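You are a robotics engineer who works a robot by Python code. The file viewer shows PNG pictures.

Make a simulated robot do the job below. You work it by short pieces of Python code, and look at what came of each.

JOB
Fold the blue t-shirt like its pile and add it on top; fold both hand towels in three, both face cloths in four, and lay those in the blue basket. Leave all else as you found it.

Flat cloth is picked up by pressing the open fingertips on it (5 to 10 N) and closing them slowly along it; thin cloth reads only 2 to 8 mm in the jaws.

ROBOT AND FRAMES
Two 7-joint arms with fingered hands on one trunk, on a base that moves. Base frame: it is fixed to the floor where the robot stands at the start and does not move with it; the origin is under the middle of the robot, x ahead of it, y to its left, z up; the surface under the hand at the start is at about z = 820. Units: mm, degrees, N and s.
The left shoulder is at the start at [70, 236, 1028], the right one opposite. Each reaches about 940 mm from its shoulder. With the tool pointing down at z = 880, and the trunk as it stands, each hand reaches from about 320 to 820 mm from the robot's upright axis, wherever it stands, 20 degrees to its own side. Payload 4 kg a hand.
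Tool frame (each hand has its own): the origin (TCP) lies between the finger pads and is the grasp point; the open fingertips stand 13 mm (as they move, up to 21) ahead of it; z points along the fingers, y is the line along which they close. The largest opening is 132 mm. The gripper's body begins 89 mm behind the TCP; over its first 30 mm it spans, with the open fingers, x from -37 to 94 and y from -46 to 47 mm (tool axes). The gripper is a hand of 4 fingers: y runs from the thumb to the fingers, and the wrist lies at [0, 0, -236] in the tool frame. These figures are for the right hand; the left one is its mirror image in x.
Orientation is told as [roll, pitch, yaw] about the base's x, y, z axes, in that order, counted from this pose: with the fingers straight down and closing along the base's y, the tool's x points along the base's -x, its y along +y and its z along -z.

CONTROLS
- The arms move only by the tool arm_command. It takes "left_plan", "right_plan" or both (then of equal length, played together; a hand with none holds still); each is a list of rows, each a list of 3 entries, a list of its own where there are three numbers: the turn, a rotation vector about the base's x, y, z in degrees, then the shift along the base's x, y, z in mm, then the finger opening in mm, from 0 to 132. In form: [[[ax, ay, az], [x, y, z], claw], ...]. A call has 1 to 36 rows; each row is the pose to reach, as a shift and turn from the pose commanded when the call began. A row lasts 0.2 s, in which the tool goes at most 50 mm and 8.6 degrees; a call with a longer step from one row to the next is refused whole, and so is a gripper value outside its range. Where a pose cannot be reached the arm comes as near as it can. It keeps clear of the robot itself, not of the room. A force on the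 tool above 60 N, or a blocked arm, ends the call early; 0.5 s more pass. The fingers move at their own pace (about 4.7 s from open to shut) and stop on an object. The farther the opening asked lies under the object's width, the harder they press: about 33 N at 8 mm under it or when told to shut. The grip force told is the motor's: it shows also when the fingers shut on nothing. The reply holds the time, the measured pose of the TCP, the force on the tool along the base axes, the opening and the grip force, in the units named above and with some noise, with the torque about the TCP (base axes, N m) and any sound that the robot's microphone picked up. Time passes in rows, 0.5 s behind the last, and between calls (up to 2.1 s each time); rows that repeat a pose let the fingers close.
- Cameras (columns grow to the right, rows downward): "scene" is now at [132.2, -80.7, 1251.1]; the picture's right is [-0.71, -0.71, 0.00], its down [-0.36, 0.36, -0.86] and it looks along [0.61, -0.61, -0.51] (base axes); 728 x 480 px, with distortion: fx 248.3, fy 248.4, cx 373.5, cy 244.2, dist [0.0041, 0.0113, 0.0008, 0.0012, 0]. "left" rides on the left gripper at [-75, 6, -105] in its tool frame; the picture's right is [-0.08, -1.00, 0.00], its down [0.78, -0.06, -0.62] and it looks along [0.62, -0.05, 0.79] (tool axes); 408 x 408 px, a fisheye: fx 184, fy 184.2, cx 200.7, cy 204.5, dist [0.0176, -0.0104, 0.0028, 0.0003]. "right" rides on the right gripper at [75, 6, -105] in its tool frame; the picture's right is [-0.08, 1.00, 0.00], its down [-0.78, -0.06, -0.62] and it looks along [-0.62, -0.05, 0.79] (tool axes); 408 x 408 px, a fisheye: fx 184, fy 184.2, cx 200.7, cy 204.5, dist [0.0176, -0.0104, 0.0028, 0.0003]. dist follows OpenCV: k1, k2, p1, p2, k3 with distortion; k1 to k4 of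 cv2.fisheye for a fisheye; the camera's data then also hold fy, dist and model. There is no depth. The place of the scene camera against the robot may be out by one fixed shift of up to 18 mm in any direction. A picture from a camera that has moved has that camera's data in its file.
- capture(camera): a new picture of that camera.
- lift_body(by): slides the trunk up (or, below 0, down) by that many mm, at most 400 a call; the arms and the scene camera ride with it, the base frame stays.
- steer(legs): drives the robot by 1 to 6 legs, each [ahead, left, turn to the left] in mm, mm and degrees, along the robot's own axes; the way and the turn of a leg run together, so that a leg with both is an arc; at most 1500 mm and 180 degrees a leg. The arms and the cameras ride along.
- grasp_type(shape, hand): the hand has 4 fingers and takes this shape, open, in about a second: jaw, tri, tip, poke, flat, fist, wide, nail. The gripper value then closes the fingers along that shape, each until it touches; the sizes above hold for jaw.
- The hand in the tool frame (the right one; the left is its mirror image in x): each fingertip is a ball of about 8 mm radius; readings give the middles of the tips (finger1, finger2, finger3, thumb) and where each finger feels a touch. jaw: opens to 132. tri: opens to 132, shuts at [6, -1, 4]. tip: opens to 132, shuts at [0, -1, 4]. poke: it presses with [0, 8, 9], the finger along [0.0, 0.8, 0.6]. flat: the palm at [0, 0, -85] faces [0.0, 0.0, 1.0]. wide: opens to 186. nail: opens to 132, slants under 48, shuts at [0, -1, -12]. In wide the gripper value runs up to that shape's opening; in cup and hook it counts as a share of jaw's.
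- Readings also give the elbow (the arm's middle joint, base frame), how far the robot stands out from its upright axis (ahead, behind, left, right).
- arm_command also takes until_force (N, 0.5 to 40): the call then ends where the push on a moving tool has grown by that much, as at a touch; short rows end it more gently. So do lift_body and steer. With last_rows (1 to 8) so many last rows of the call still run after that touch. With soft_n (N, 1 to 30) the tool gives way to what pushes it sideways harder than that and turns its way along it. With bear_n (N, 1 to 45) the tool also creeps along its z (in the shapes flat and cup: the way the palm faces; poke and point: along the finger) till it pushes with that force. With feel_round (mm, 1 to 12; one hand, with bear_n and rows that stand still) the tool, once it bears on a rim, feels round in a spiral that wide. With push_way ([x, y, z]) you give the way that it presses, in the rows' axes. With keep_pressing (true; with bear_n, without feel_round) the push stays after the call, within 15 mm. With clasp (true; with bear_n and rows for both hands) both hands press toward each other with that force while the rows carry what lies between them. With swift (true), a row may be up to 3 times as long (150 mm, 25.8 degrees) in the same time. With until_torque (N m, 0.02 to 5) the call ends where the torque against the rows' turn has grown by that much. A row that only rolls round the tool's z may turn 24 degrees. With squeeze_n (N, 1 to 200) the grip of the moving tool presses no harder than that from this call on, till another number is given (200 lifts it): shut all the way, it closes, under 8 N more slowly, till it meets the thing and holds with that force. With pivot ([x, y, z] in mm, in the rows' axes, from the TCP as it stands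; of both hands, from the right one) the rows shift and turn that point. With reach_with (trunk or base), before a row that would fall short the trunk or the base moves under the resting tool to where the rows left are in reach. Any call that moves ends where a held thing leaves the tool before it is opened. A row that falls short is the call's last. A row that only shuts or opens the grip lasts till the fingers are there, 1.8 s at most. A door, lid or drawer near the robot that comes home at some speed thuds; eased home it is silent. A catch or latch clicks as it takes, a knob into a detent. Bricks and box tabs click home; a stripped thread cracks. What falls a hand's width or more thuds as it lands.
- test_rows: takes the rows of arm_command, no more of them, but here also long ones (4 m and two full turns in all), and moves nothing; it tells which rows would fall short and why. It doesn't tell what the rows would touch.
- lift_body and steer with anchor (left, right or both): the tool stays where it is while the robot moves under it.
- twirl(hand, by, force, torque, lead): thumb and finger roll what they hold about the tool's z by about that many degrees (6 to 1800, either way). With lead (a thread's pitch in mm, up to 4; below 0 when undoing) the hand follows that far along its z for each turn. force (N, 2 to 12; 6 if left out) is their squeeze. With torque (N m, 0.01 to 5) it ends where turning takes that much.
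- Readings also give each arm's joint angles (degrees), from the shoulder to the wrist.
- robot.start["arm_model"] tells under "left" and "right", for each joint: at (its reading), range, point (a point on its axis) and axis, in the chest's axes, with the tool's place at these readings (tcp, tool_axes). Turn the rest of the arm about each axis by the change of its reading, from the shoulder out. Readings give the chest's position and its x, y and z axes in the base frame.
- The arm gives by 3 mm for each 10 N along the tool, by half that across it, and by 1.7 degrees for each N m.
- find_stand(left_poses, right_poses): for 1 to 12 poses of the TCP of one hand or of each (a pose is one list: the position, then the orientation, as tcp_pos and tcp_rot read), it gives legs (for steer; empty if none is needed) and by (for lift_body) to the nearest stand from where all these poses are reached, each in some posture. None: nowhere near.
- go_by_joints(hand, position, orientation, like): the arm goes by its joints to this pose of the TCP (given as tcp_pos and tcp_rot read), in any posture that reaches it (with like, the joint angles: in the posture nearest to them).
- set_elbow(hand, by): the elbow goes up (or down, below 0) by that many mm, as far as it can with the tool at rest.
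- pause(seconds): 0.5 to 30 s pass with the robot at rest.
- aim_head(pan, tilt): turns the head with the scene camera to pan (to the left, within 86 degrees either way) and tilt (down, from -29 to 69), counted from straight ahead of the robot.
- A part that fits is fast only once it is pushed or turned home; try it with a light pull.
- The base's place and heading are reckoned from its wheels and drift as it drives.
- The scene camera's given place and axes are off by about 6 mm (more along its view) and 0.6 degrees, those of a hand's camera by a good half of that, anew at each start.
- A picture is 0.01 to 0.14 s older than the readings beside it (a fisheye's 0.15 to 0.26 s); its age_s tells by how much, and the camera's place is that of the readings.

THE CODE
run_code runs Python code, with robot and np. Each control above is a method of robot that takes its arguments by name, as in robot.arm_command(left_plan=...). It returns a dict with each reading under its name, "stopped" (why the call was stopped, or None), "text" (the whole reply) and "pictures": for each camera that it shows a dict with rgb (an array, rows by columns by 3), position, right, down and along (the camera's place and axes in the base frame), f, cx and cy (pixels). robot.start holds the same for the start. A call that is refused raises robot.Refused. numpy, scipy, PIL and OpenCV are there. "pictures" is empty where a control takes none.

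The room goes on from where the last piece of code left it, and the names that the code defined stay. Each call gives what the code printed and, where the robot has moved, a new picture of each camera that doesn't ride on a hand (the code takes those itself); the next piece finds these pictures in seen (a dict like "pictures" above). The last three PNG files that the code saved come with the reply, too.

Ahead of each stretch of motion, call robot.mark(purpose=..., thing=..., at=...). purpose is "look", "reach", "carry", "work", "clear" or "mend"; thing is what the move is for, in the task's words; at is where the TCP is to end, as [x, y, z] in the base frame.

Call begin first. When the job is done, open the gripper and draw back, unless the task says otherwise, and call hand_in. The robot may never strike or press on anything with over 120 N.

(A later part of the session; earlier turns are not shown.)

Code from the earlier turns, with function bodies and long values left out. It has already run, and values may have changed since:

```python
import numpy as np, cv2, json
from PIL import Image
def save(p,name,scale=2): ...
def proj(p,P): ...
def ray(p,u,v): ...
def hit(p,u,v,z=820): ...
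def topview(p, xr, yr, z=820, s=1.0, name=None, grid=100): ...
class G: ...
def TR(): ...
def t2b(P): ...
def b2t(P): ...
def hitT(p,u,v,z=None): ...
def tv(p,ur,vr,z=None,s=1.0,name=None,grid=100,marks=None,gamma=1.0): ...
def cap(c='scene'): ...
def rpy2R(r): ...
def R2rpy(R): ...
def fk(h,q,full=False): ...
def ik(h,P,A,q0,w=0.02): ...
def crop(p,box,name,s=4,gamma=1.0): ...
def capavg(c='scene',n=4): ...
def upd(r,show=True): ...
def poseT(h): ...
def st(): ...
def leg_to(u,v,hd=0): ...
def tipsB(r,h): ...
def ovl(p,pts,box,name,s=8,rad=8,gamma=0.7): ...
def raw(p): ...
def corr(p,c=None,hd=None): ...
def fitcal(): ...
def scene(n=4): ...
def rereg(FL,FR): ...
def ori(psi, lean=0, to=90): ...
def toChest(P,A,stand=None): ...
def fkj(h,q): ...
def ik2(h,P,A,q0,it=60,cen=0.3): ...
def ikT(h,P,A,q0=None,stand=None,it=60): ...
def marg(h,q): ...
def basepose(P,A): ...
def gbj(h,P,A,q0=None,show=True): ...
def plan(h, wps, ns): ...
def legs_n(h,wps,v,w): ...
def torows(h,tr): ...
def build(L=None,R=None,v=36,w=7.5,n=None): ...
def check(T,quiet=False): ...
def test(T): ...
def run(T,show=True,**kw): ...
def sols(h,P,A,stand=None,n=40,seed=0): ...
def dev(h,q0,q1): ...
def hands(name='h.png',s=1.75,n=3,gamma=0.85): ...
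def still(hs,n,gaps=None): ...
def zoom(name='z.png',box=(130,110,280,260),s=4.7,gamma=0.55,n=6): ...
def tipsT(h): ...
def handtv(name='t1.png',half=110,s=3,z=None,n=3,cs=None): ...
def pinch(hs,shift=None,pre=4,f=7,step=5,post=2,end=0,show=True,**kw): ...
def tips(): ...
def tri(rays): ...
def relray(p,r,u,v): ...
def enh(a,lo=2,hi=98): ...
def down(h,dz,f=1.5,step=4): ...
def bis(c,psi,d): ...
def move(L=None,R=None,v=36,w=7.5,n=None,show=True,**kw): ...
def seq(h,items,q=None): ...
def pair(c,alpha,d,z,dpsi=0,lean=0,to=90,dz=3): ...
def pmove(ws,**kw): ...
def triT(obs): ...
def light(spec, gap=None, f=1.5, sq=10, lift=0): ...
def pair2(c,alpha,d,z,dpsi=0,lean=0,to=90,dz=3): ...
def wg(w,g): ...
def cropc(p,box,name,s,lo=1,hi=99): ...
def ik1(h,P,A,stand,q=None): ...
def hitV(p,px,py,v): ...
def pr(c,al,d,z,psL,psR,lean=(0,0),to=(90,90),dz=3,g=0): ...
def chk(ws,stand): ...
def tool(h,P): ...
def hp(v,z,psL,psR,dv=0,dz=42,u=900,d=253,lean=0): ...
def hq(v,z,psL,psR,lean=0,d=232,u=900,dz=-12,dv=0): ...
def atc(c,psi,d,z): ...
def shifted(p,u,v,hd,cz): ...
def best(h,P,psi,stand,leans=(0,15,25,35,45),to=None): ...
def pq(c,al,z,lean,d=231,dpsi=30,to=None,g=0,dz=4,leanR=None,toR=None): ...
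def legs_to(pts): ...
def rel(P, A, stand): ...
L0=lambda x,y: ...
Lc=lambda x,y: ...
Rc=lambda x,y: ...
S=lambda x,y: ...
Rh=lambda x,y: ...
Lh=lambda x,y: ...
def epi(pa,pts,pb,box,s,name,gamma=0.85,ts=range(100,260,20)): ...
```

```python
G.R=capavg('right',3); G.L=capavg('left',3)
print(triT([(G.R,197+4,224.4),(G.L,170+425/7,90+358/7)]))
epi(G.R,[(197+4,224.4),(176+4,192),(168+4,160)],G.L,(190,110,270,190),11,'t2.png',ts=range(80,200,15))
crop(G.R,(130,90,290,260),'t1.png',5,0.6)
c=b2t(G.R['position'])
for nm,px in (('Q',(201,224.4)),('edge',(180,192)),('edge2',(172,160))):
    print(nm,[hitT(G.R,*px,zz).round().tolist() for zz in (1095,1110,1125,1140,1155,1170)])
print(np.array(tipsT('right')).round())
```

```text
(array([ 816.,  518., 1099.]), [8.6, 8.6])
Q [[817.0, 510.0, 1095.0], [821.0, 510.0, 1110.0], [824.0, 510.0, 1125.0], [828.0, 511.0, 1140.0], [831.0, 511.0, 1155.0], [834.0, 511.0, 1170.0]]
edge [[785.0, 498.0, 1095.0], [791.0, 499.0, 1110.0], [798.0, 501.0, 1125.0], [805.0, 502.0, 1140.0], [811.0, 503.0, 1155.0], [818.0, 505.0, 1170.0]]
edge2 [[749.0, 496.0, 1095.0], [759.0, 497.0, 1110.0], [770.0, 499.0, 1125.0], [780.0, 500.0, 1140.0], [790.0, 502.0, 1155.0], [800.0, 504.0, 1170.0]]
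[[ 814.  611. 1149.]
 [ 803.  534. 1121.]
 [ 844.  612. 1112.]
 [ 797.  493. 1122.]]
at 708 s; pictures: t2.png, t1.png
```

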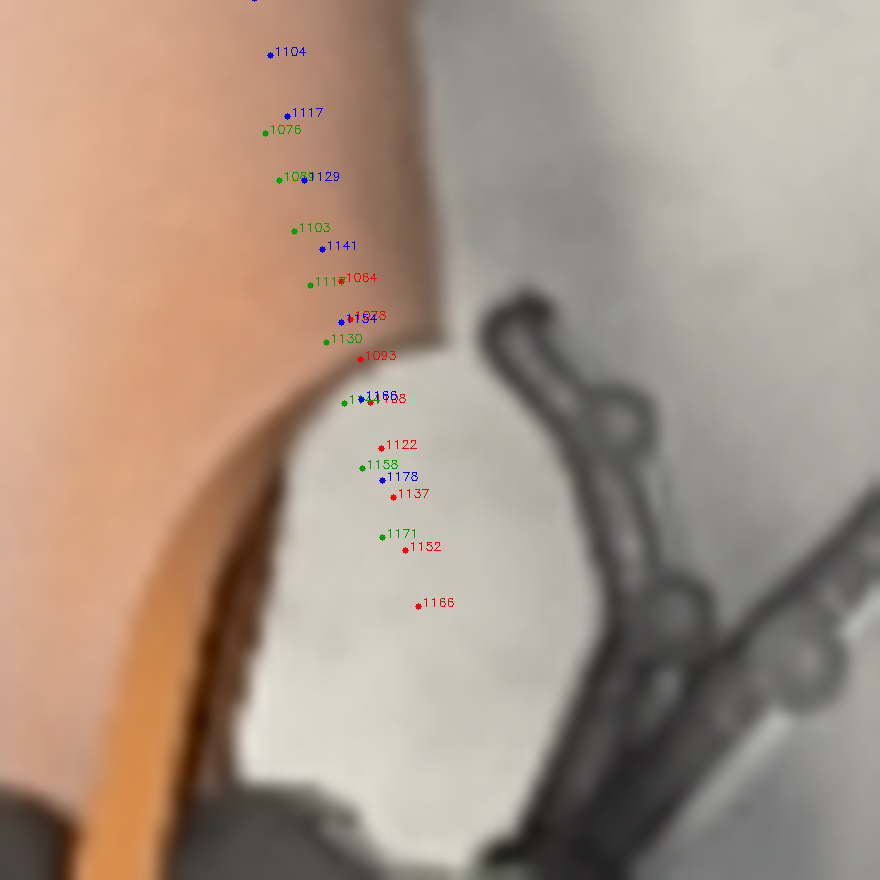

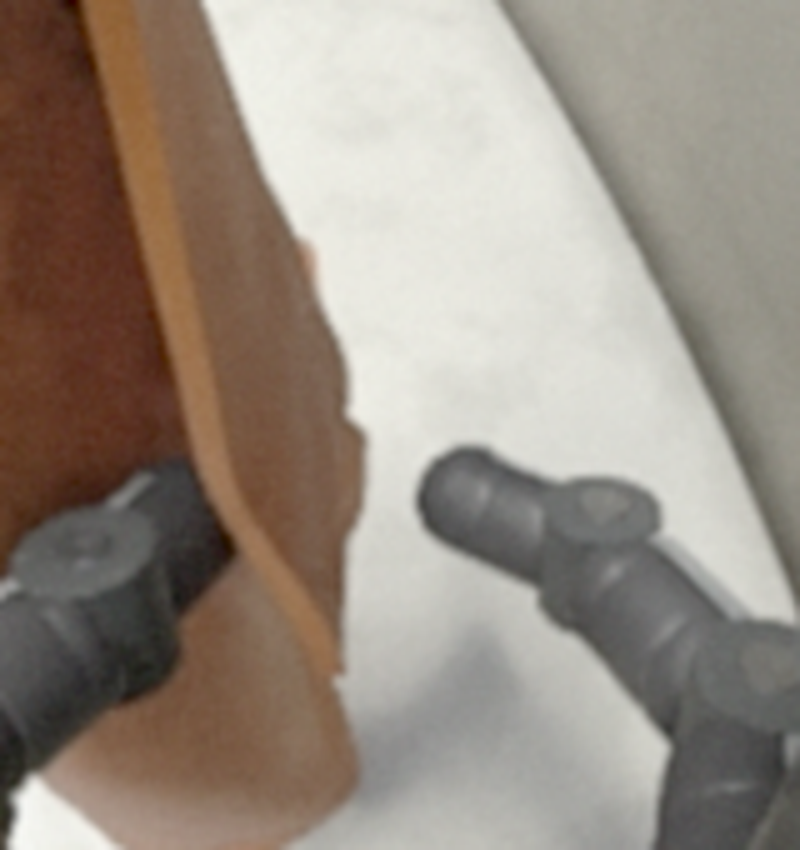

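```python
A=ori(82,57,172)
move(R=[((793,511,1118),A,24)],n=3,show=False)
G.R0=capavg('right',1)
move(R=[((793,510,1118),A,0)],n=6,squeeze_n=12)
G.R=capavg('right',3); G.L=capavg('left',2)
a=np.hstack([G.R0['rgb'][100:270,130:280],G.R['rgb'][100:270,130:280]]); a=(255*(a/255.)**0.6).astype(np.uint8)
Image.fromarray(a).resize((1500,850),Image.LANCZOS).save('t1.png')
crop(G.L,(170,90,280,200),'t2.png',7,0.85)
```

```text
t 710.8 base uv [ 805. -120.] hd 0.4 chest z 1451.7
  left [ 764.9  470.7 1352. ] y [-0.18 -0.98 -0.  ] z [ 0.  0. -1.] gap 7.3 gf 12.1 F [ 0.1  0.  -0.6] q [138, 0, -134, 78, -57, 55, -25]
  right [ 793.4  510.2 1117.9] y [ 0.13  0.99 -0.  ] z [-0.83  0.11 -0.55] gap 0.0 gf 0.1 F [ 0.4 -0.7 -0.2] q [78, 37, -98, 84, -25, 24, 152]
at 711 s; pictures: scene, t1.png, t2.png
```

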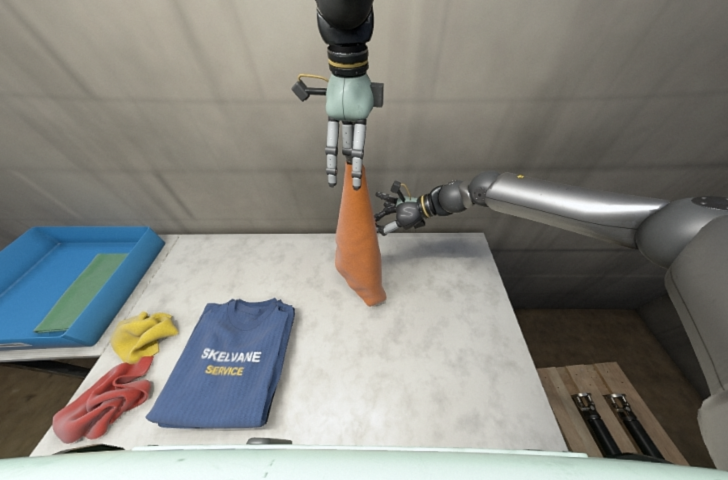

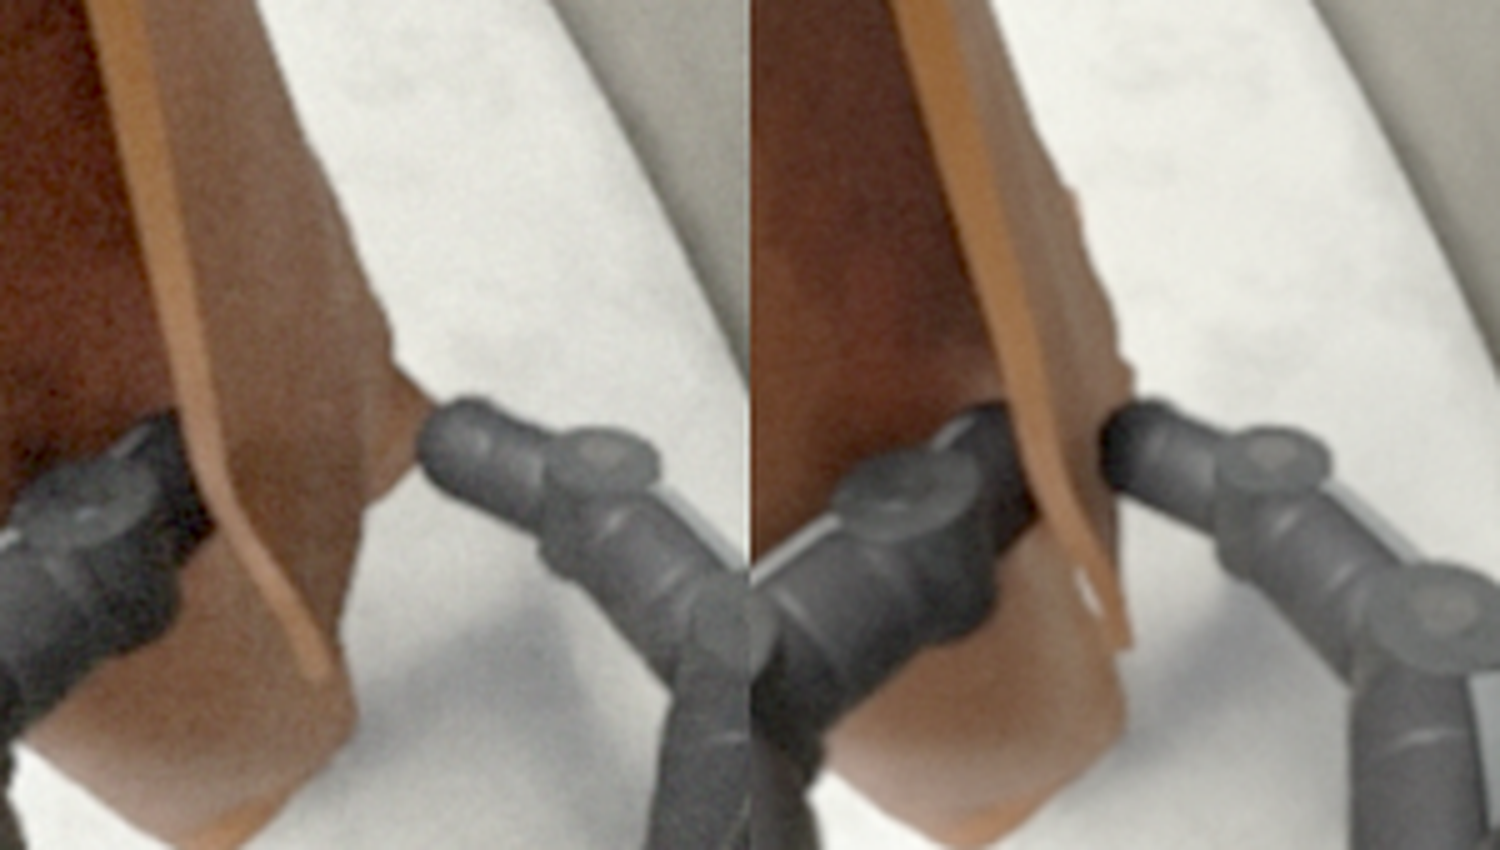

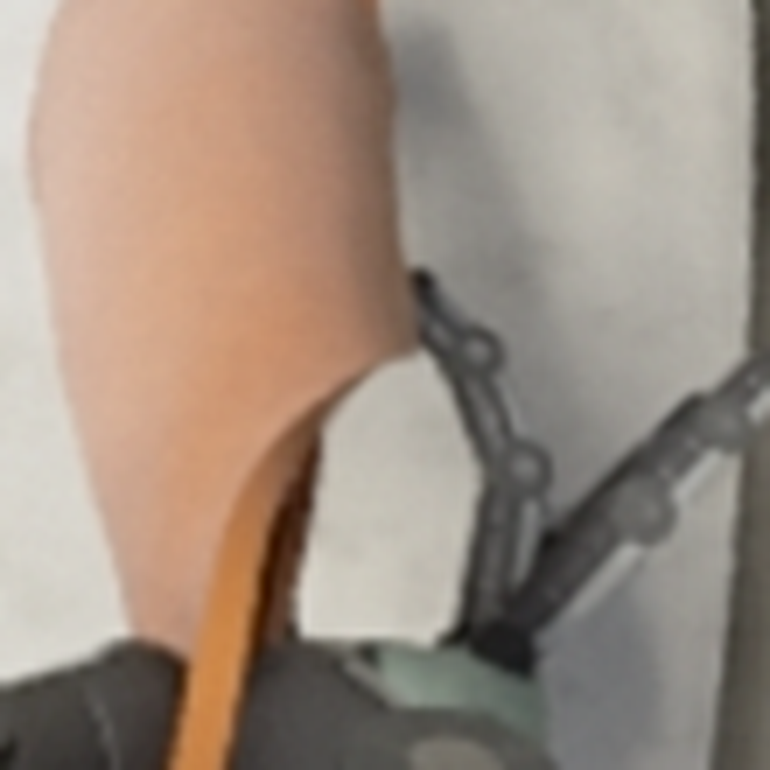

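```python
upd(robot.pause(seconds=0.5))
print(G.r['text'][:1500])
G.R=capavg('right',3)
crop(G.R,(130,100,280,270),'t1.png',5,0.6)
```

```text
t 713.9 base uv [ 805. -120.] hd 0.4 chest z 1451.7
  left [ 764.9  470.7 1352.1] y [-0.18 -0.98 -0.  ] z [ 0.  0. -1.] gap 7.3 gf 12.8 F [ 0.1 -0.1 -0.5] q [138, 0, -134, 78, -57, 55, -25]
  right [ 793.4  510.5 1117.9] y [ 0.14  0.99 -0.  ] z [-0.83  0.11 -0.55] gap 0.0 gf 11.8 F [ 0.4 -0.5 -0.2] q [78, 37, -98, 84, -25, 24, 152]
time_s: 713.9
left_tcp_pos: [716.5, -992.3, 1352.1]
left_tcp_rot: [-0.1, 0.0, 58.6]
left_force: [-0.1, -0.1, -0.5]
left_mean force: [-0.05, -0.18, -0.5]
left_wrist_torque: [0.02, -0.03, 0.01]
left_finger_gap: 7.3
left_gripper_force: 12.8
left_shape: tip
left_fingertips: [[-23.1, 76.7, 3.9], [0.1, 5.5, 3.2], [23.2, 76.9, 4.1], [-0.4, -9.2, 2.1]]
left_joint angles: [137.7, -0.5, -134.1, 77.5, -57.4, 55.2, -25.3]
left_elbow: [529.1, -731.0, 1694.0]
right_tcp_pos: [743.3, -1033.2, 1117.9]
right_tcp_rot: [-0.3, 56.7, -119.3]
right_force: [-0.6, -0.2, -0.2]
right_mean force: [-0.84, -0.29, -0.19]
right_wrist_torque: [0.05, -0.06, -0.06]
right_finger_gap: 0.0
right_gripper_force: 11.8
right_shape: tip
right_fingertips: [[23.9, 84.4, 2.8], [0.5, 9.1, 6.8], [-22.5, 78.2, 4.6], [-0.3, -10.0, 5.5]]
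right_joint angles: [77.9, 37.0, -98.2, 83.8, -25.3, 23.7, 152.0]
right_elbow: [343.0, -1333.0, 1385.8]
trunk travel left (down, up): [-931.0, 9.0]
robot x, y, heading: [151.6, -815.8, -20.8]
stands out: [730.0, 290.0, 300.0, 500.0]
chest position: [161.4, -817.7, 1451.7]
chest axes: [[0.9351, -0.3544, -0.0042], [0.3544, 0.9351, 0.0009], [0.0036, -0.0023, 1.0]]
head pan, tilt: [0.0, 51.0]
at 714 s; pictures: scene, t1.png
```

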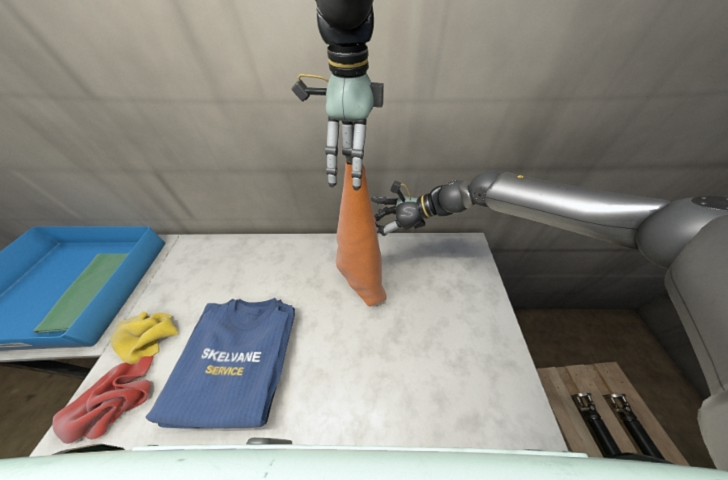

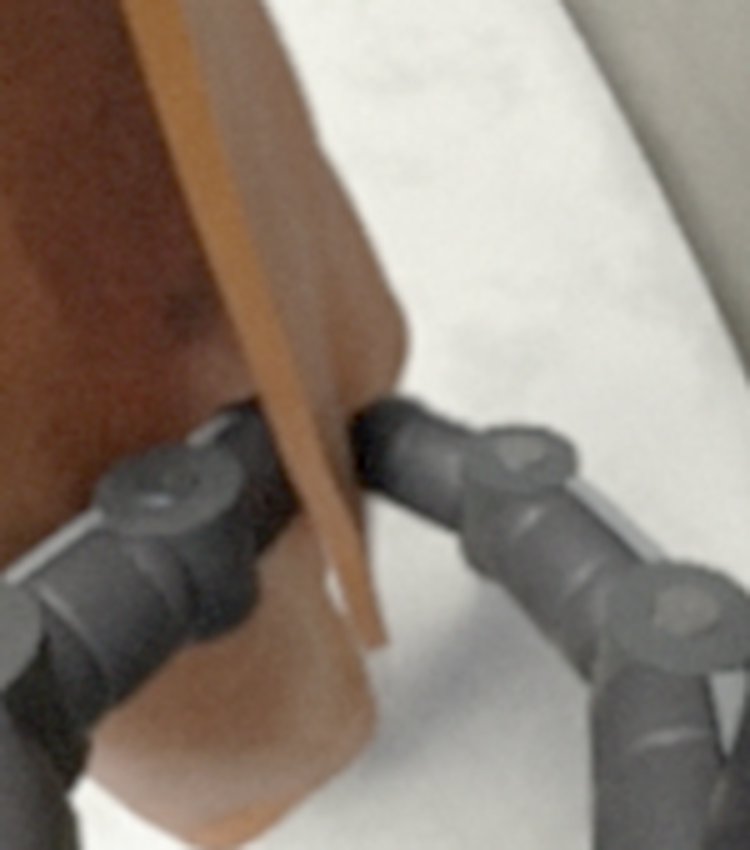

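```python
robot.mark(purpose='work',thing='spread the orange hand towel by its short edge',at=t2b([825,512,1135]).tolist())
A=ori(82,57,172)
move(R=[((822,514,1132),A,0)],n=4,squeeze_n=12)
print([l for l in G.r['text'].split('\n') if 'fingertips' in l or 'touch' in l])
G.R=capavg('right',2)
crop(G.R,(110,80,300,280),'t1.png',4,0.6)
```

```text
t 715.5 base uv [ 805. -120.] hd 0.4 chest z 1451.7
  left [ 765.3  470.6 1352.1] y [-0.18 -0.98 -0.  ] z [ 0.  0. -1.] gap 7.3 gf 11.9 F [ 0.4 -0.1 -0.6] q [138, 0, -134, 78, -57, 55, -25]
  right [ 821.9  513.9 1132.1] y [0.14 0.99 0.  ] z [-0.83  0.12 -0.54] gap 0.0 gf 11.8 F [ 0.2 -0.8 -0.3] q [79, 40, -97, 85, -26, 26, 151]
['left_fingertips: [[-23.1, 76.7, 3.9], [0.1, 5.5, 3.2], [23.2, 76.9, 4.1], [-0.4, -9.2, 2.1]]', 'right_fingertips: [[23.9, 84.4, 2.8], [0.5, 9.1, 6.8], [-22.5, 78.2, 4.6], [-0.3, -10.0, 5.5]]']
at 716 s; pictures: scene, t1.png
```

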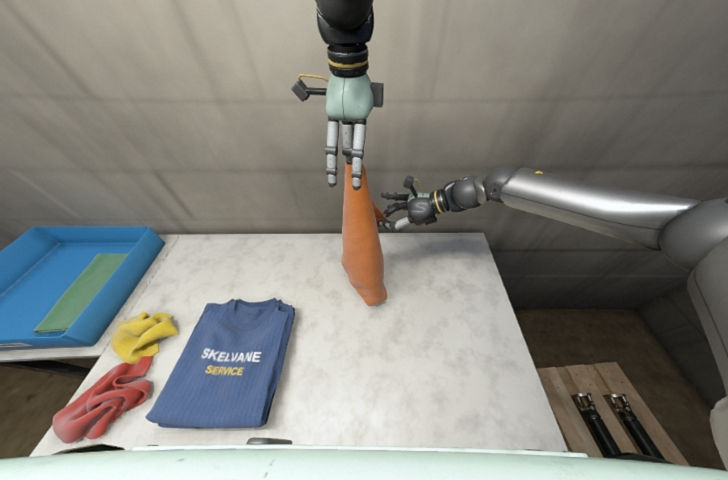

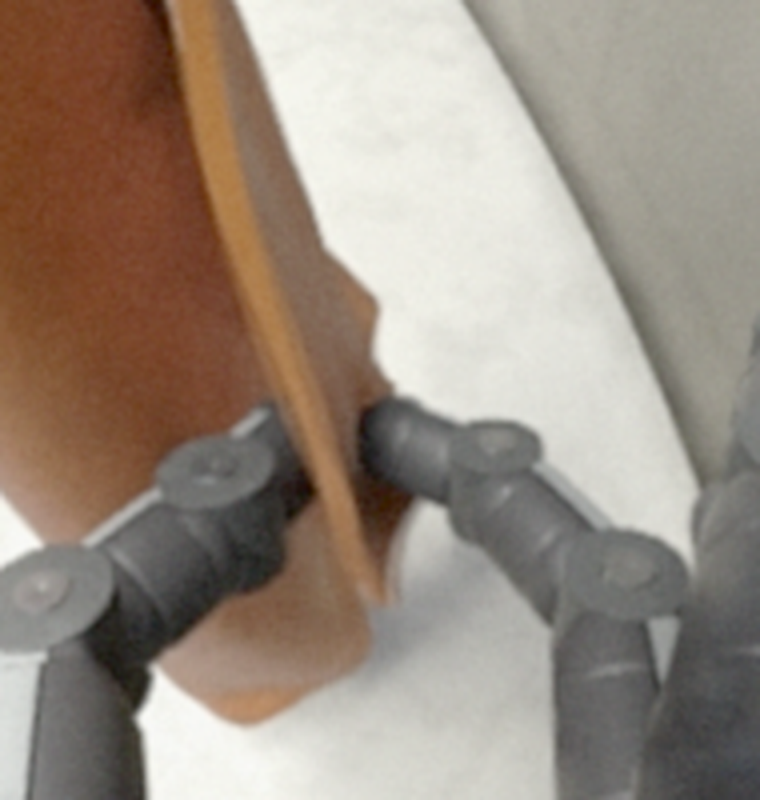

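```python
def spreadpath():
    ws=[]
    for k,(el,psL,leanR,psR,zL,az) in enumerate([(-58,-125,48,86,1352,28),(-42,-150,38,92,1346,18),(-27,-175,26,98,1338,10),(-13,-200,13,104,1330,4),(-2,-222,0,110,1324,0)]):
        PL=np.array([765,474+4*k,zL]); d=232
        PR=PL+d*np.array([np.cos(np.radians(el))*np.cos(np.radians(az)),np.cos(np.radians(el))*np.sin(np.radians(az)),np.sin(np.radians(el))])
        ws.append(((PL,ori(psL,0),0),(PR,ori(psR,leanR,175),0)))
    return ws
ws=spreadpath()
lay=[hq(540,1312,-225,115,8,u=881,dz=0),hq(618,1304,-225,118,16,u=881,dz=0),hq(490,1260,-228,120,8,u=881,dz=0),hq(400,1203,-232,120,0,u=881,dz=0),hq(280,1075,-238,120,0,u=881,dz=0),hq(165,955,-245,125,0,u=881,dz=0),hq(295,915,-230,125,0,u=881,dz=0),hq(340,855,-225,125,0,u=881,dz=0)]
for cz in (1452,):
    chk(ws+lay,(805,-120,0.4,cz))
```

```text
left (805, -120, 0.4, 1452) [ 765  474 1352] err 0 0 m 15 [134, -1, -132, 71, -65, 55, -57]
   left (805, -120, 0.4, 1452) [ 765  478 1346] err 0 0 m 15 [133, -2, -132, 71, -65, 54, -83]
   left (805, -120, 0.4, 1452) [ 765  482 1338] err 0 0 m 15 [132, -2, -132, 70, -65, 53, -108]
   left (805, -120, 0.4, 1452) [ 765  486 1330] err 0 0 m 15 [131, -2, -132, 69, -64, 53, -133]
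   left (805, -120, 0.4, 1452) [ 765  490 1324] err 0 0 m 12 [131, -3, -135, 70, -60, 54, -152]
   left (805, -120, 0.4, 1452) [ 765.  540. 1312.] err 0 0 m 12 [128, -3, -135, 66, -58, 45, -156]
   left (805, -120, 0.4, 1452) [ 765.  618. 1304.] err 0 0 m 7 [120, -9, -140, 49, -55, 43, -160]
   left (805, -120, 0.4, 1452) [ 765.  490. 1260.] err 0 0 m 19 [126, 4, -128, 83, -58, 32, -150]
   left (805, -120, 0.4, 1452) [ 765.  400. 1203.] err 0 0 m 23 [123, 9, -124, 98, -58, 28, -145]
   left (805, -120, 0.4, 1452) [ 765.  280. 1075.] err 0 0 m 25 [107, 11, -122, 117, -58, 3, -137]
   left (805, -120, 0.4, 1452) [765. 165. 955.] err 0 0 m 22 [84, 7, -124, 120, -62, -22, -136]
   left (805, -120, 0.4, 1452) [765. 295. 915.] err 0 0 m 25 [81, 10, -122, 96, -57, -12, -146]
   left (805, -120, 0.4, 1452) [765. 340. 855.] err 0 0 m 20 [74, 7, -124, 78, -53, -8, -152]
   right (805, -120, 0.4, 1452) [ 874.  532. 1155.] err 0 0 m 30 [85, 38, -95, 75, -44, 32, 142]
   right (805, -120, 0.4, 1452) [ 929.  531. 1191.] err 0 0 m 31 [96, 39, -103, 76, -53, 33, 136]
   right (805, -120, 0.4, 1452) [ 969.  518. 1233.] err 0 0 m 25 [110, 37, -115, 79, -59, 35, 133]
   right (805, -120, 0.4, 1452) [ 991.  502. 1278.] err 0 0 m 19 [123, 30, -125, 81, -65, 38, 129]
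   right (805, -120, 0.4, 1452) [ 997.  490. 1316.] err 0 0 m 13 [131, 19, -133, 79, -71, 43, 123]
   right (805, -120, 0.4, 1452) [ 997.  540. 1312.] err 0 0 m 15 [127, 19, -130, 75, -69, 34, 118]
   right (805, -120, 0.4, 1452) [ 997.  618. 1304.] err 0 0 m 17 [119, 15, -127, 59, -67, 28, 108]
   right (805, -120, 0.4, 1452) [ 997.  490. 1260.] err 0 0 m 18 [126, 27, -126, 92, -66, 24, 122]
   right (805, -120, 0.4, 1452) [ 997.  400. 1203.] err 0 0 m 18 [123, 33, -126, 107, -66, 22, 130]
   right (805, -120, 0.4, 1452) [ 997.  280. 1075.] err 0 0 m 17 [105, 41, -123, 127, -65, -4, 142]
   right (805, -120, 0.4, 1452) [997. 165. 955.] err 0 0 m 13 [78, 43, -121, 131, -64, -32, 138]
   right (805, -120, 0.4, 1452) [997. 295. 915.] err 0 0 m 25 [76, 39, -116, 106, -59, -19, 119]
   right (805, -120, 0.4, 1452) [997. 340. 855.] err 0 0 m 29 [68, 33, -112, 88, -55, -17, 108]
at 716 s; pictures: none, as the robot has not moved
```

```python
def spreadpath():
    ws=[]
    for k,(el,psL,leanR,psR,zL,az) in enumerate([(-60,-128,48,86,1368,28),(-44,-155,38,92,1370,18),(-28,-180,26,98,1362,10),(-13,-205,13,104,1346,4),(-1,-226,0,110,1330,0)]):
        PL=np.array([765,474+5*k,zL]); d=230
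        PR=PL+d*np.array([np.cos(np.radians(el))*np.cos(np.radians(az)),np.cos(np.radians(el))*np.sin(np.radians(az)),np.sin(np.radians(el))])
        ws.append(((PL,ori(psL,0),0),(PR,ori(psR,leanR,175),0)))
    return ws
ws=spreadpath()
robot.mark(purpose='work',thing='spread the orange hand towel by its short edge',at=t2b(ws[-1][1][0]).tolist())
pmove(ws,v=24,w=7,squeeze_n=12)
p=scene(2); crop(p,(250,80,520,340),'s.png',4,0.85); hands('h.png',n=1)
```

```text
t 720.8 base uv [ 805. -120.] hd 0.4 chest z 1451.2
  left [ 763.3  495.  1329.2] y [-0.69  0.72 -0.01] z [ 0.01 -0.   -1.  ] gap 7.3 gf 11.8 F [ 0.3 -0.2 -0.3] q [135, -3, -139, 73, -52, 57, -150]
  right [ 995.1  494.5 1326.7] y [-0.34  0.94  0.  ] z [ 0.  0. -1.] gap 0.0 gf 12.1 F [ 0.3 -0.5 -0.4] q [130, 20, -128, 79, -76, 40, 121]
at 721 s; pictures: scene, s.png, h.png
```

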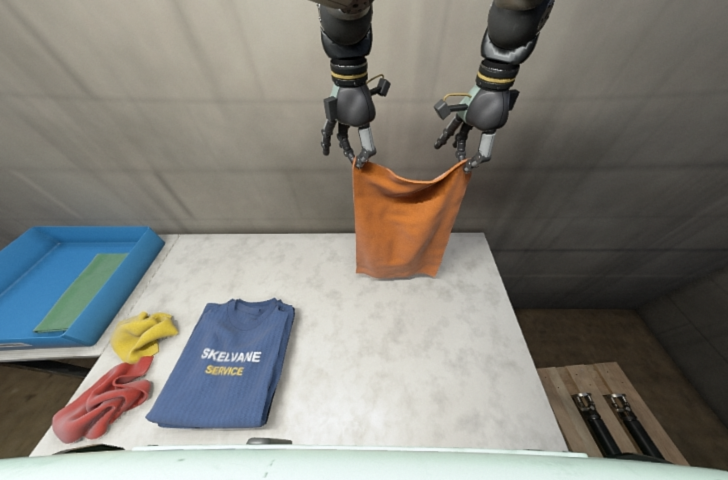

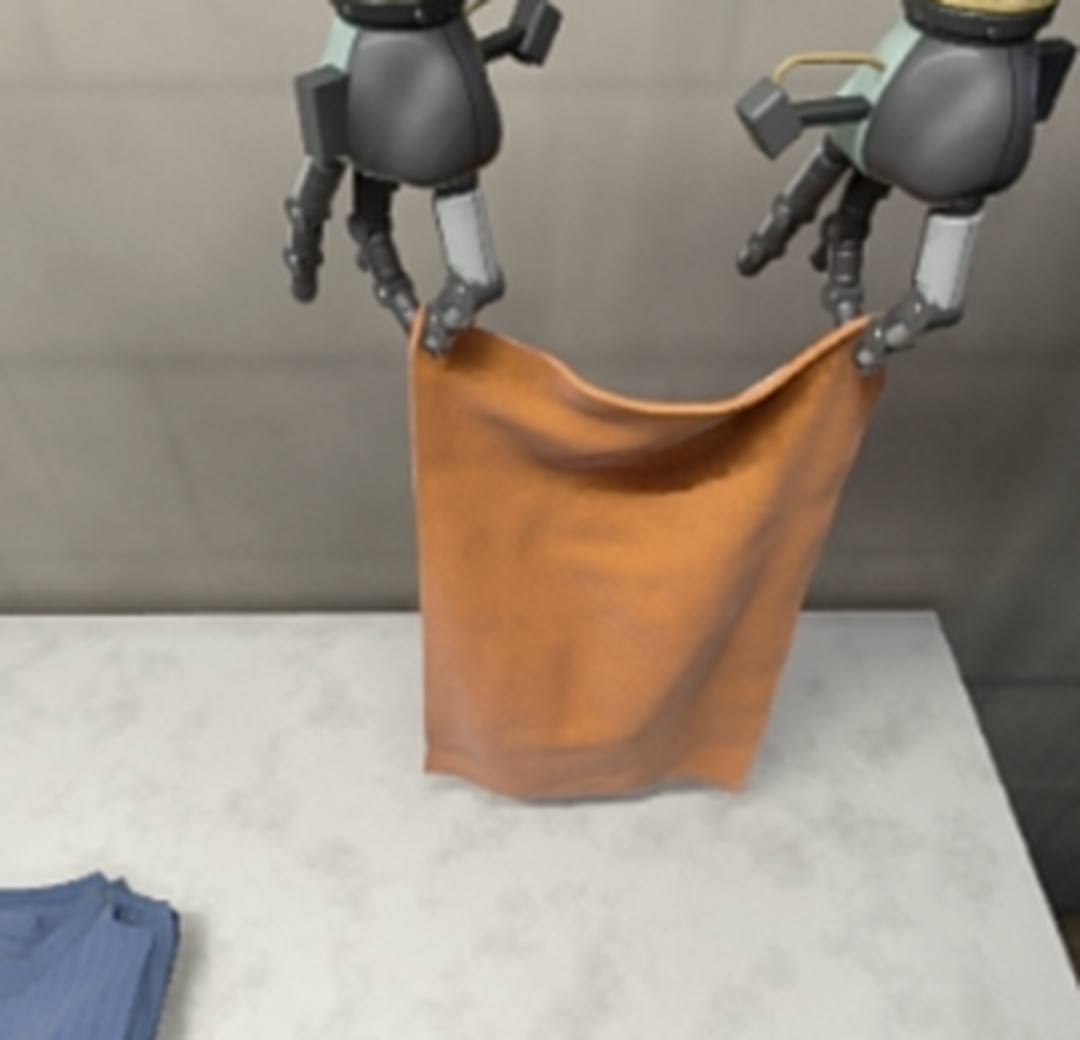

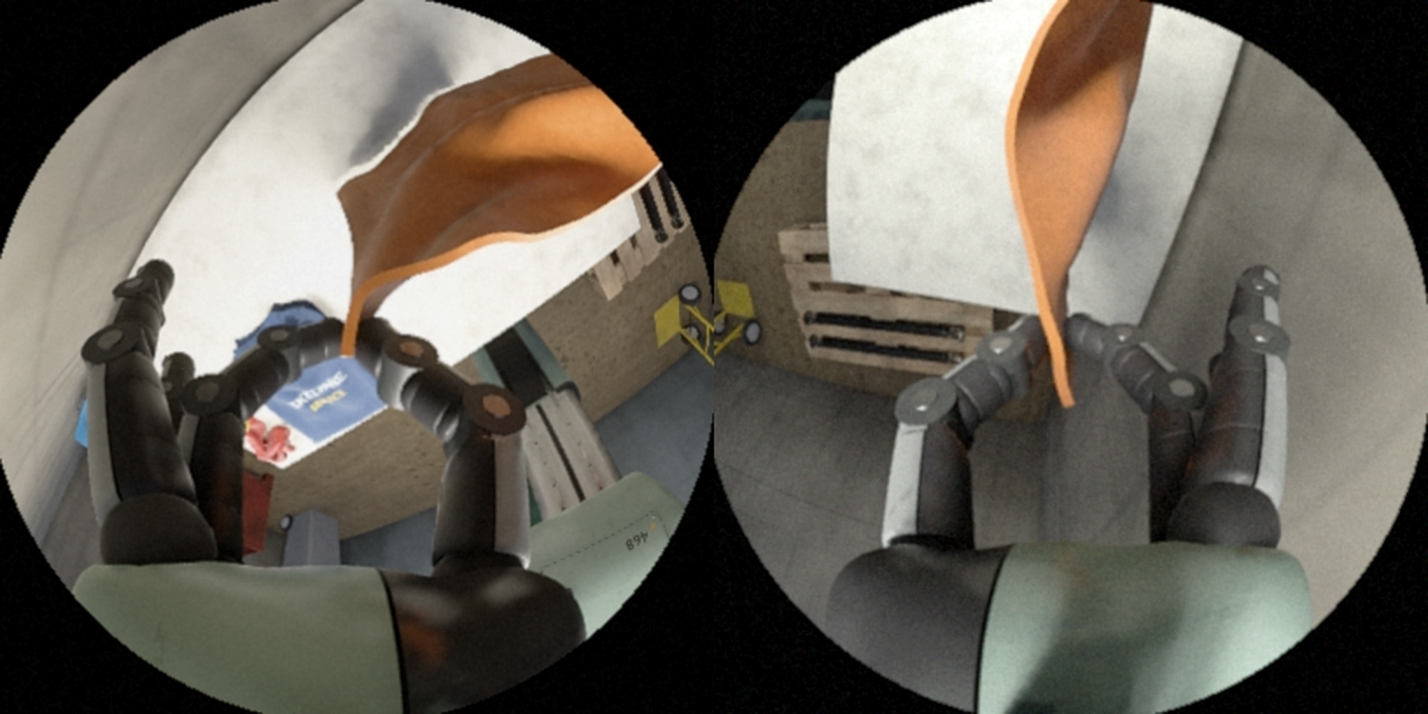

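```python
p=scene(2); hands('h.png',n=2); crop(p,(330,140,490,300),'s.png',6,0.85)
for px in ((356.5,273),(435.5,278),(395,280),(415,182)):
    print(px,hitV(p,*px,495))
```

```text
(356.5, 273) [746. 495. 876.]
(435.5, 278) [1033.  495.  847.]
(395, 280) [887. 495. 829.]
(415, 182) [ 900.  495. 1275.]
at 724 s; pictures: h.png, s.png
```

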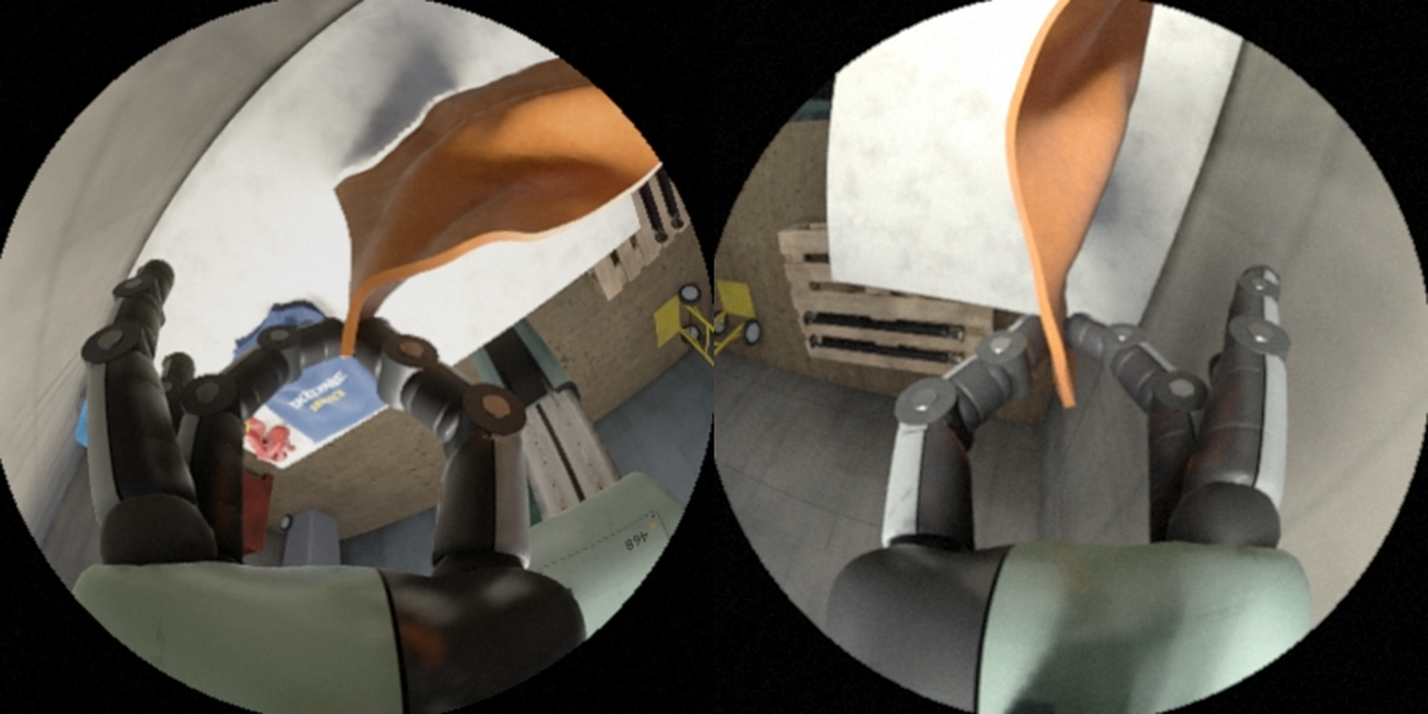

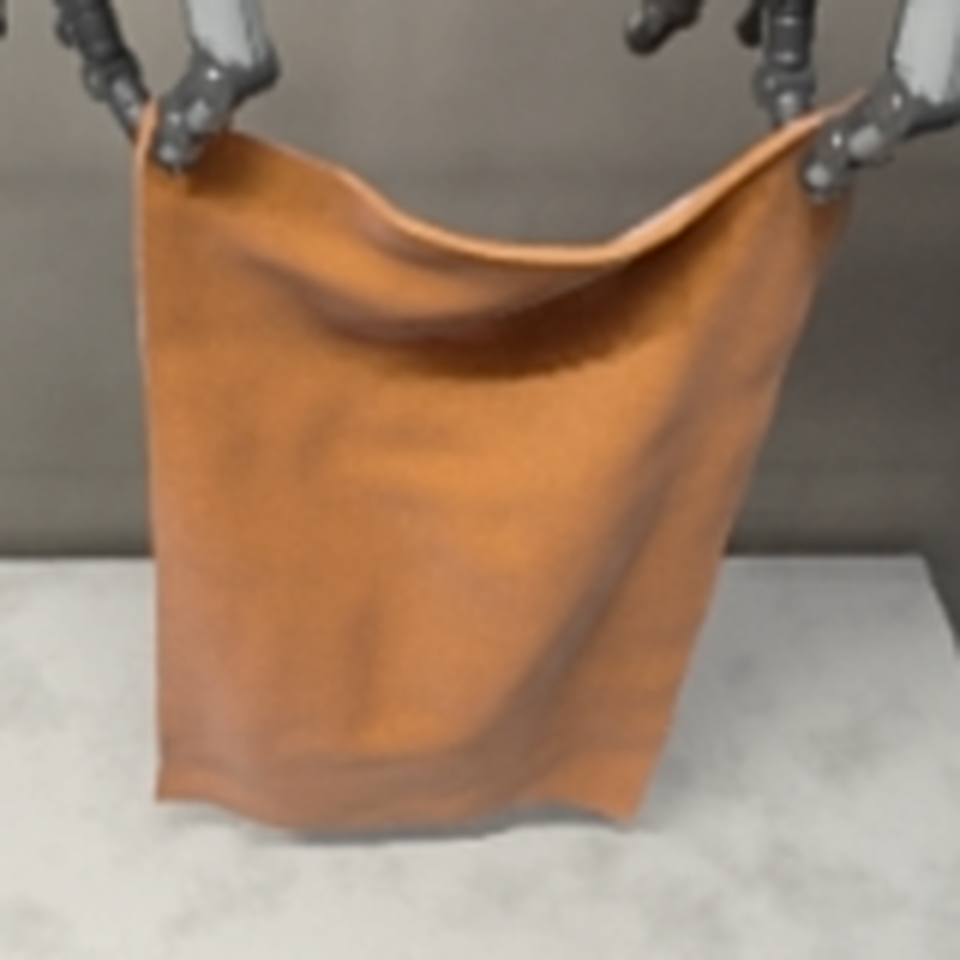

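```python
print(triT([(p,356.2,273.3),(G.L,191.4,107.4)]))
print(triT([(p,417,273.5),(G.L,246.9,58.9)]))
print(triT([(p,435.3,277.8),(G.L,318,32)]))
crop(G.L,(160,10,400,220),'t2.png',4,0.85)
```

```text
(array([743., 507., 854.]), [0.2, 0.2])
(array([971., 518., 840.]), [2.2, 2.2])
(array([1056.,  464.,  997.]), [75.9, 75.9])
at 724 s; pictures: t2.png
```

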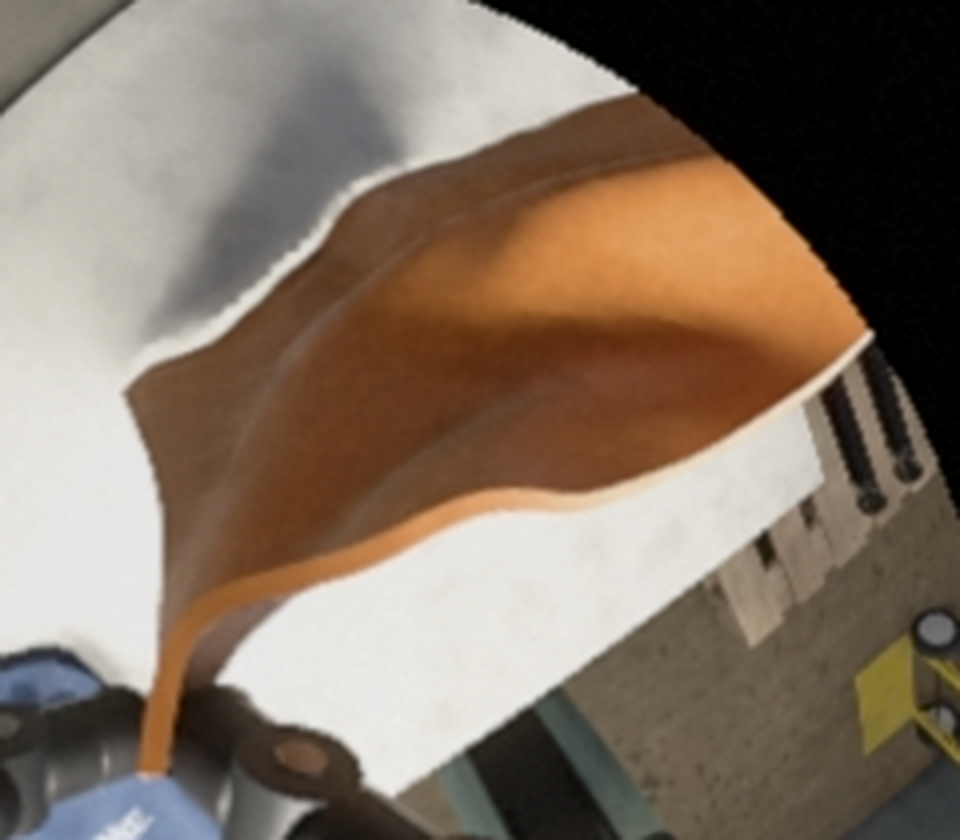

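```python
def oq(v,z,psL=-228,psR=115,lean=0,d=242,u=885,dz=0,dv=0): return hq(v,z,psL,psR,lean,d=d,u=u,dz=dz,dv=dv)
robot.mark(purpose='work',thing='lay the orange hand towel flat',at=t2b([885,400,1221]).tolist())
pmove([oq(545,1332,-226,112,8,d=238),oq(618,1324,-224,115,16),oq(590,1304,-225,115,14),oq(490,1278,-230,116,7),oq(400,1221,-236,117,0)],v=24,squeeze_n=12)
p=scene(2); crop(p,(300,130,520,380),'s.png',4,0.85); hands('h.png',n=1)
```

```text
t 728.7 base uv [ 805. -120.] hd 0.4 chest z 1451.3
  left [ 764.6  399.5 1221.1] y [-0.56  0.83  0.  ] z [-0.01 -0.   -1.  ] gap 7.3 gf 12.4 F [ 0.3 -0.1 -0.1] q [132, 5, -132, 101, -47, 34, -143]
  right [1006.1  399.8 1220.5] y [-0.45  0.89 -0.  ] z [-0. -0. -1.] gap 0.0 gf 12.0 F [ 0.1 -0.4 -0.6] q [124, 36, -122, 108, -72, 22, 132]
at 729 s; pictures: scene, s.png, h.png
```

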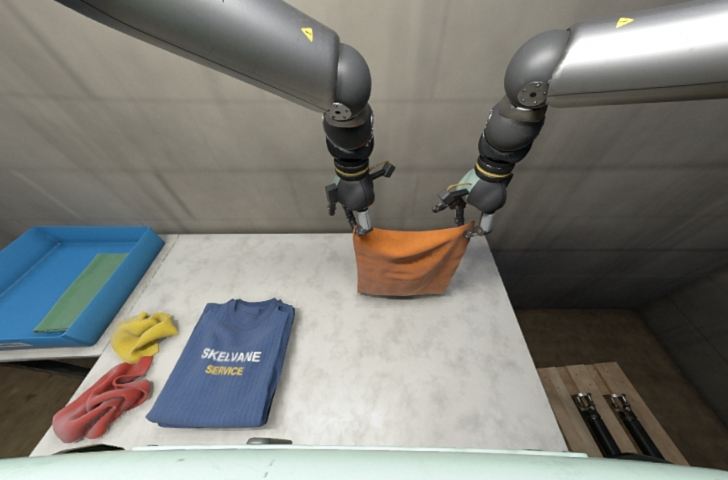

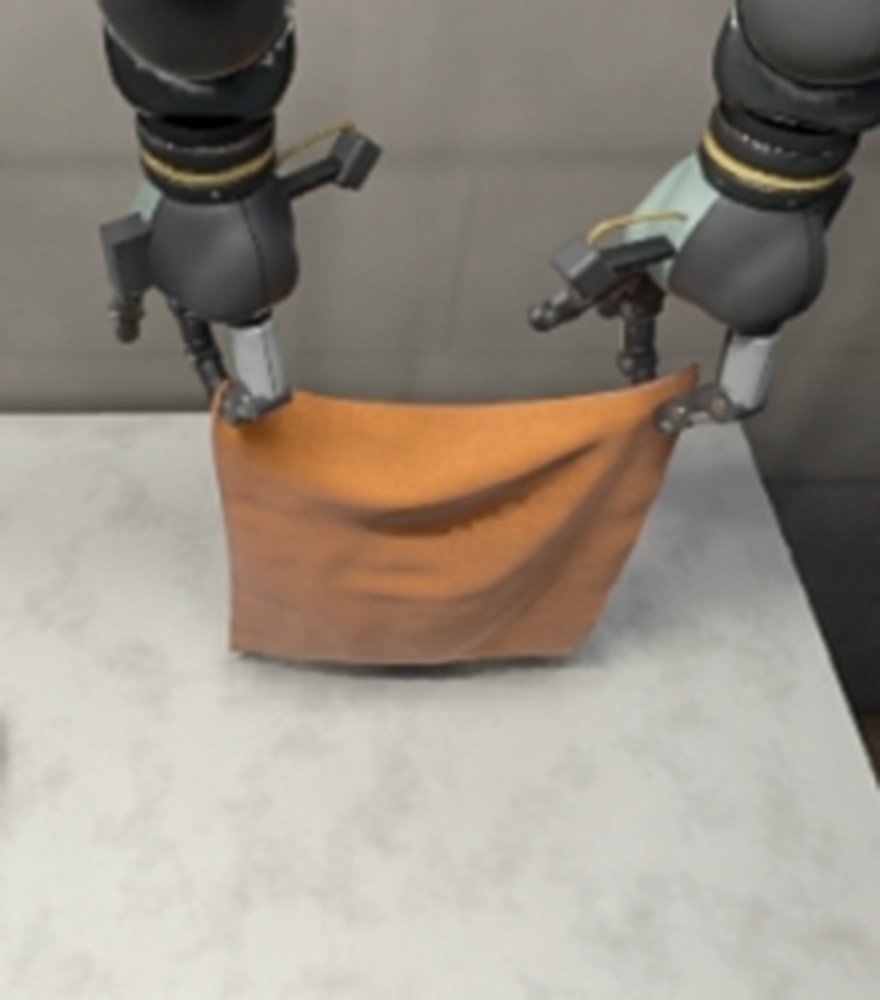

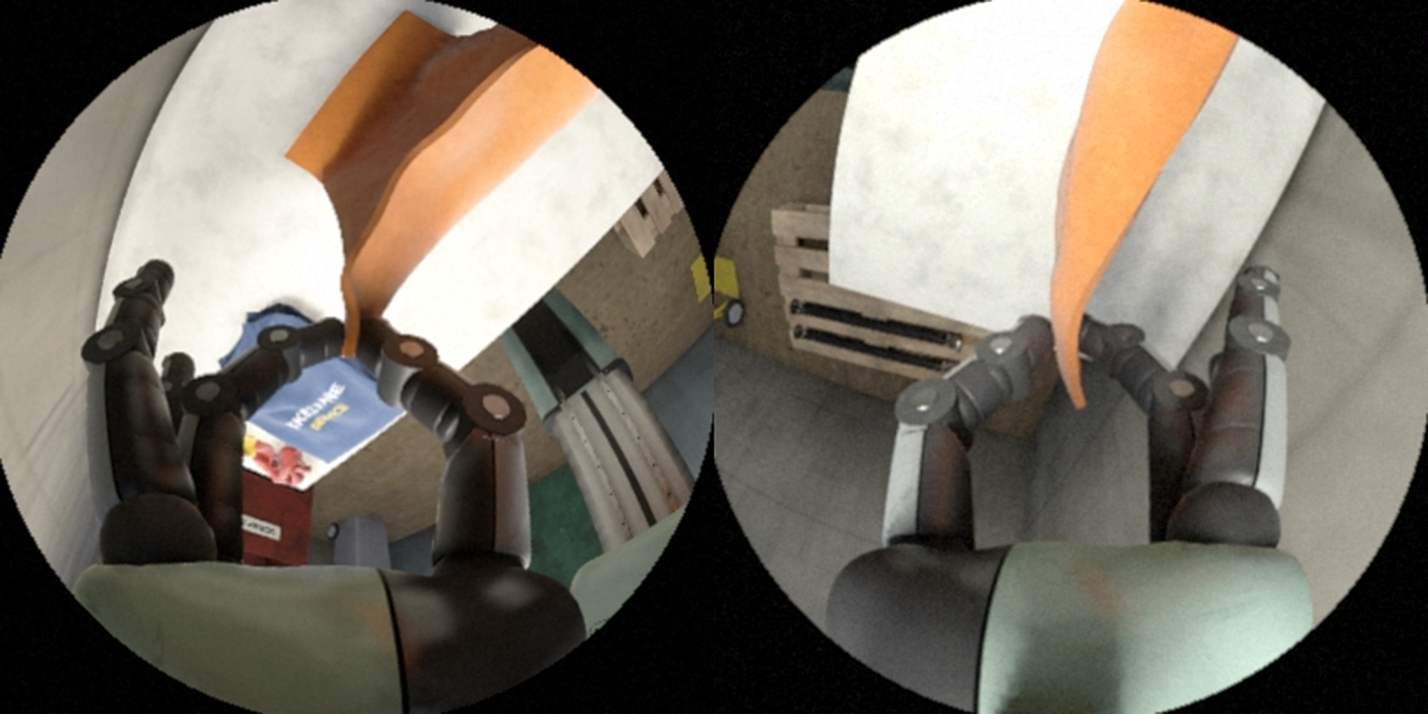

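```python
G.L=capavg('left',2)
tv(G.L,(680,1120),(340,620),z=826,s=2.2,name='t1.png',grid=50,gamma=0.9)
print(hitT(G.L,286/1.75,157/1.75,826).round(),hitT(G.L,405/1.75,11/1.75,826).round())
```

```text
[747. 509. 826.] [1035.  522.  826.]
at 732 s; pictures: t1.png
```

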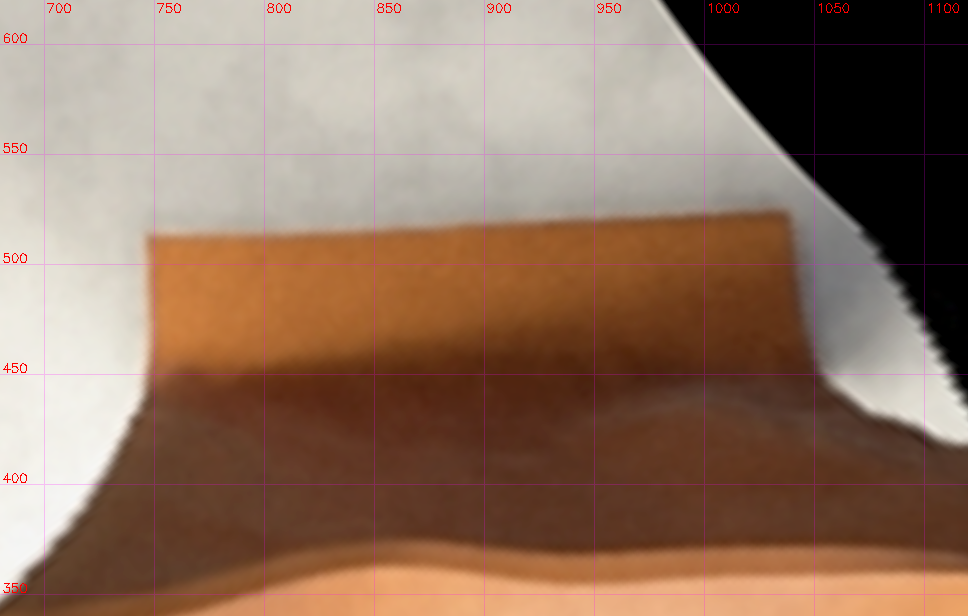

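```python
robot.mark(purpose='work',thing='lay the orange hand towel flat',at=t2b([897,140,958]).tolist())
pmove([oq(272,1092,-243,120,0,u=891,dv=-8),oq(140,958,-252,125,0,u=897,dv=-10)],v=26,squeeze_n=12)
p=scene(2); crop(p,(300,230,540,480),'s.png',4,0.85); hands('h.png',n=2)
tv(p,(680,1120),(100,600),z=826,s=1.8,name='t1.png',grid=50,gamma=0.9);
```

```text
t 735.3 base uv [ 805. -120.] hd 0.4 chest z 1451.2
  left [776.5 134.4 959.3] y [-0.31  0.95  0.  ] z [ 0.  0. -1.] gap 7.3 gf 11.2 F [ 0.2 -0.   0. ] q [92, -5, -132, 124, -52, -21, -131]
  right [1017.8  144.3  957.6] y [-0.58  0.82 -0.  ] z [-0. -0. -1.] gap 0.0 gf 11.8 F [ 0.  -0.3 -0.1] q [78, 48, -124, 136, -63, -36, 136]
at 736 s; pictures: scene, s.png, h.png, t1.png
```

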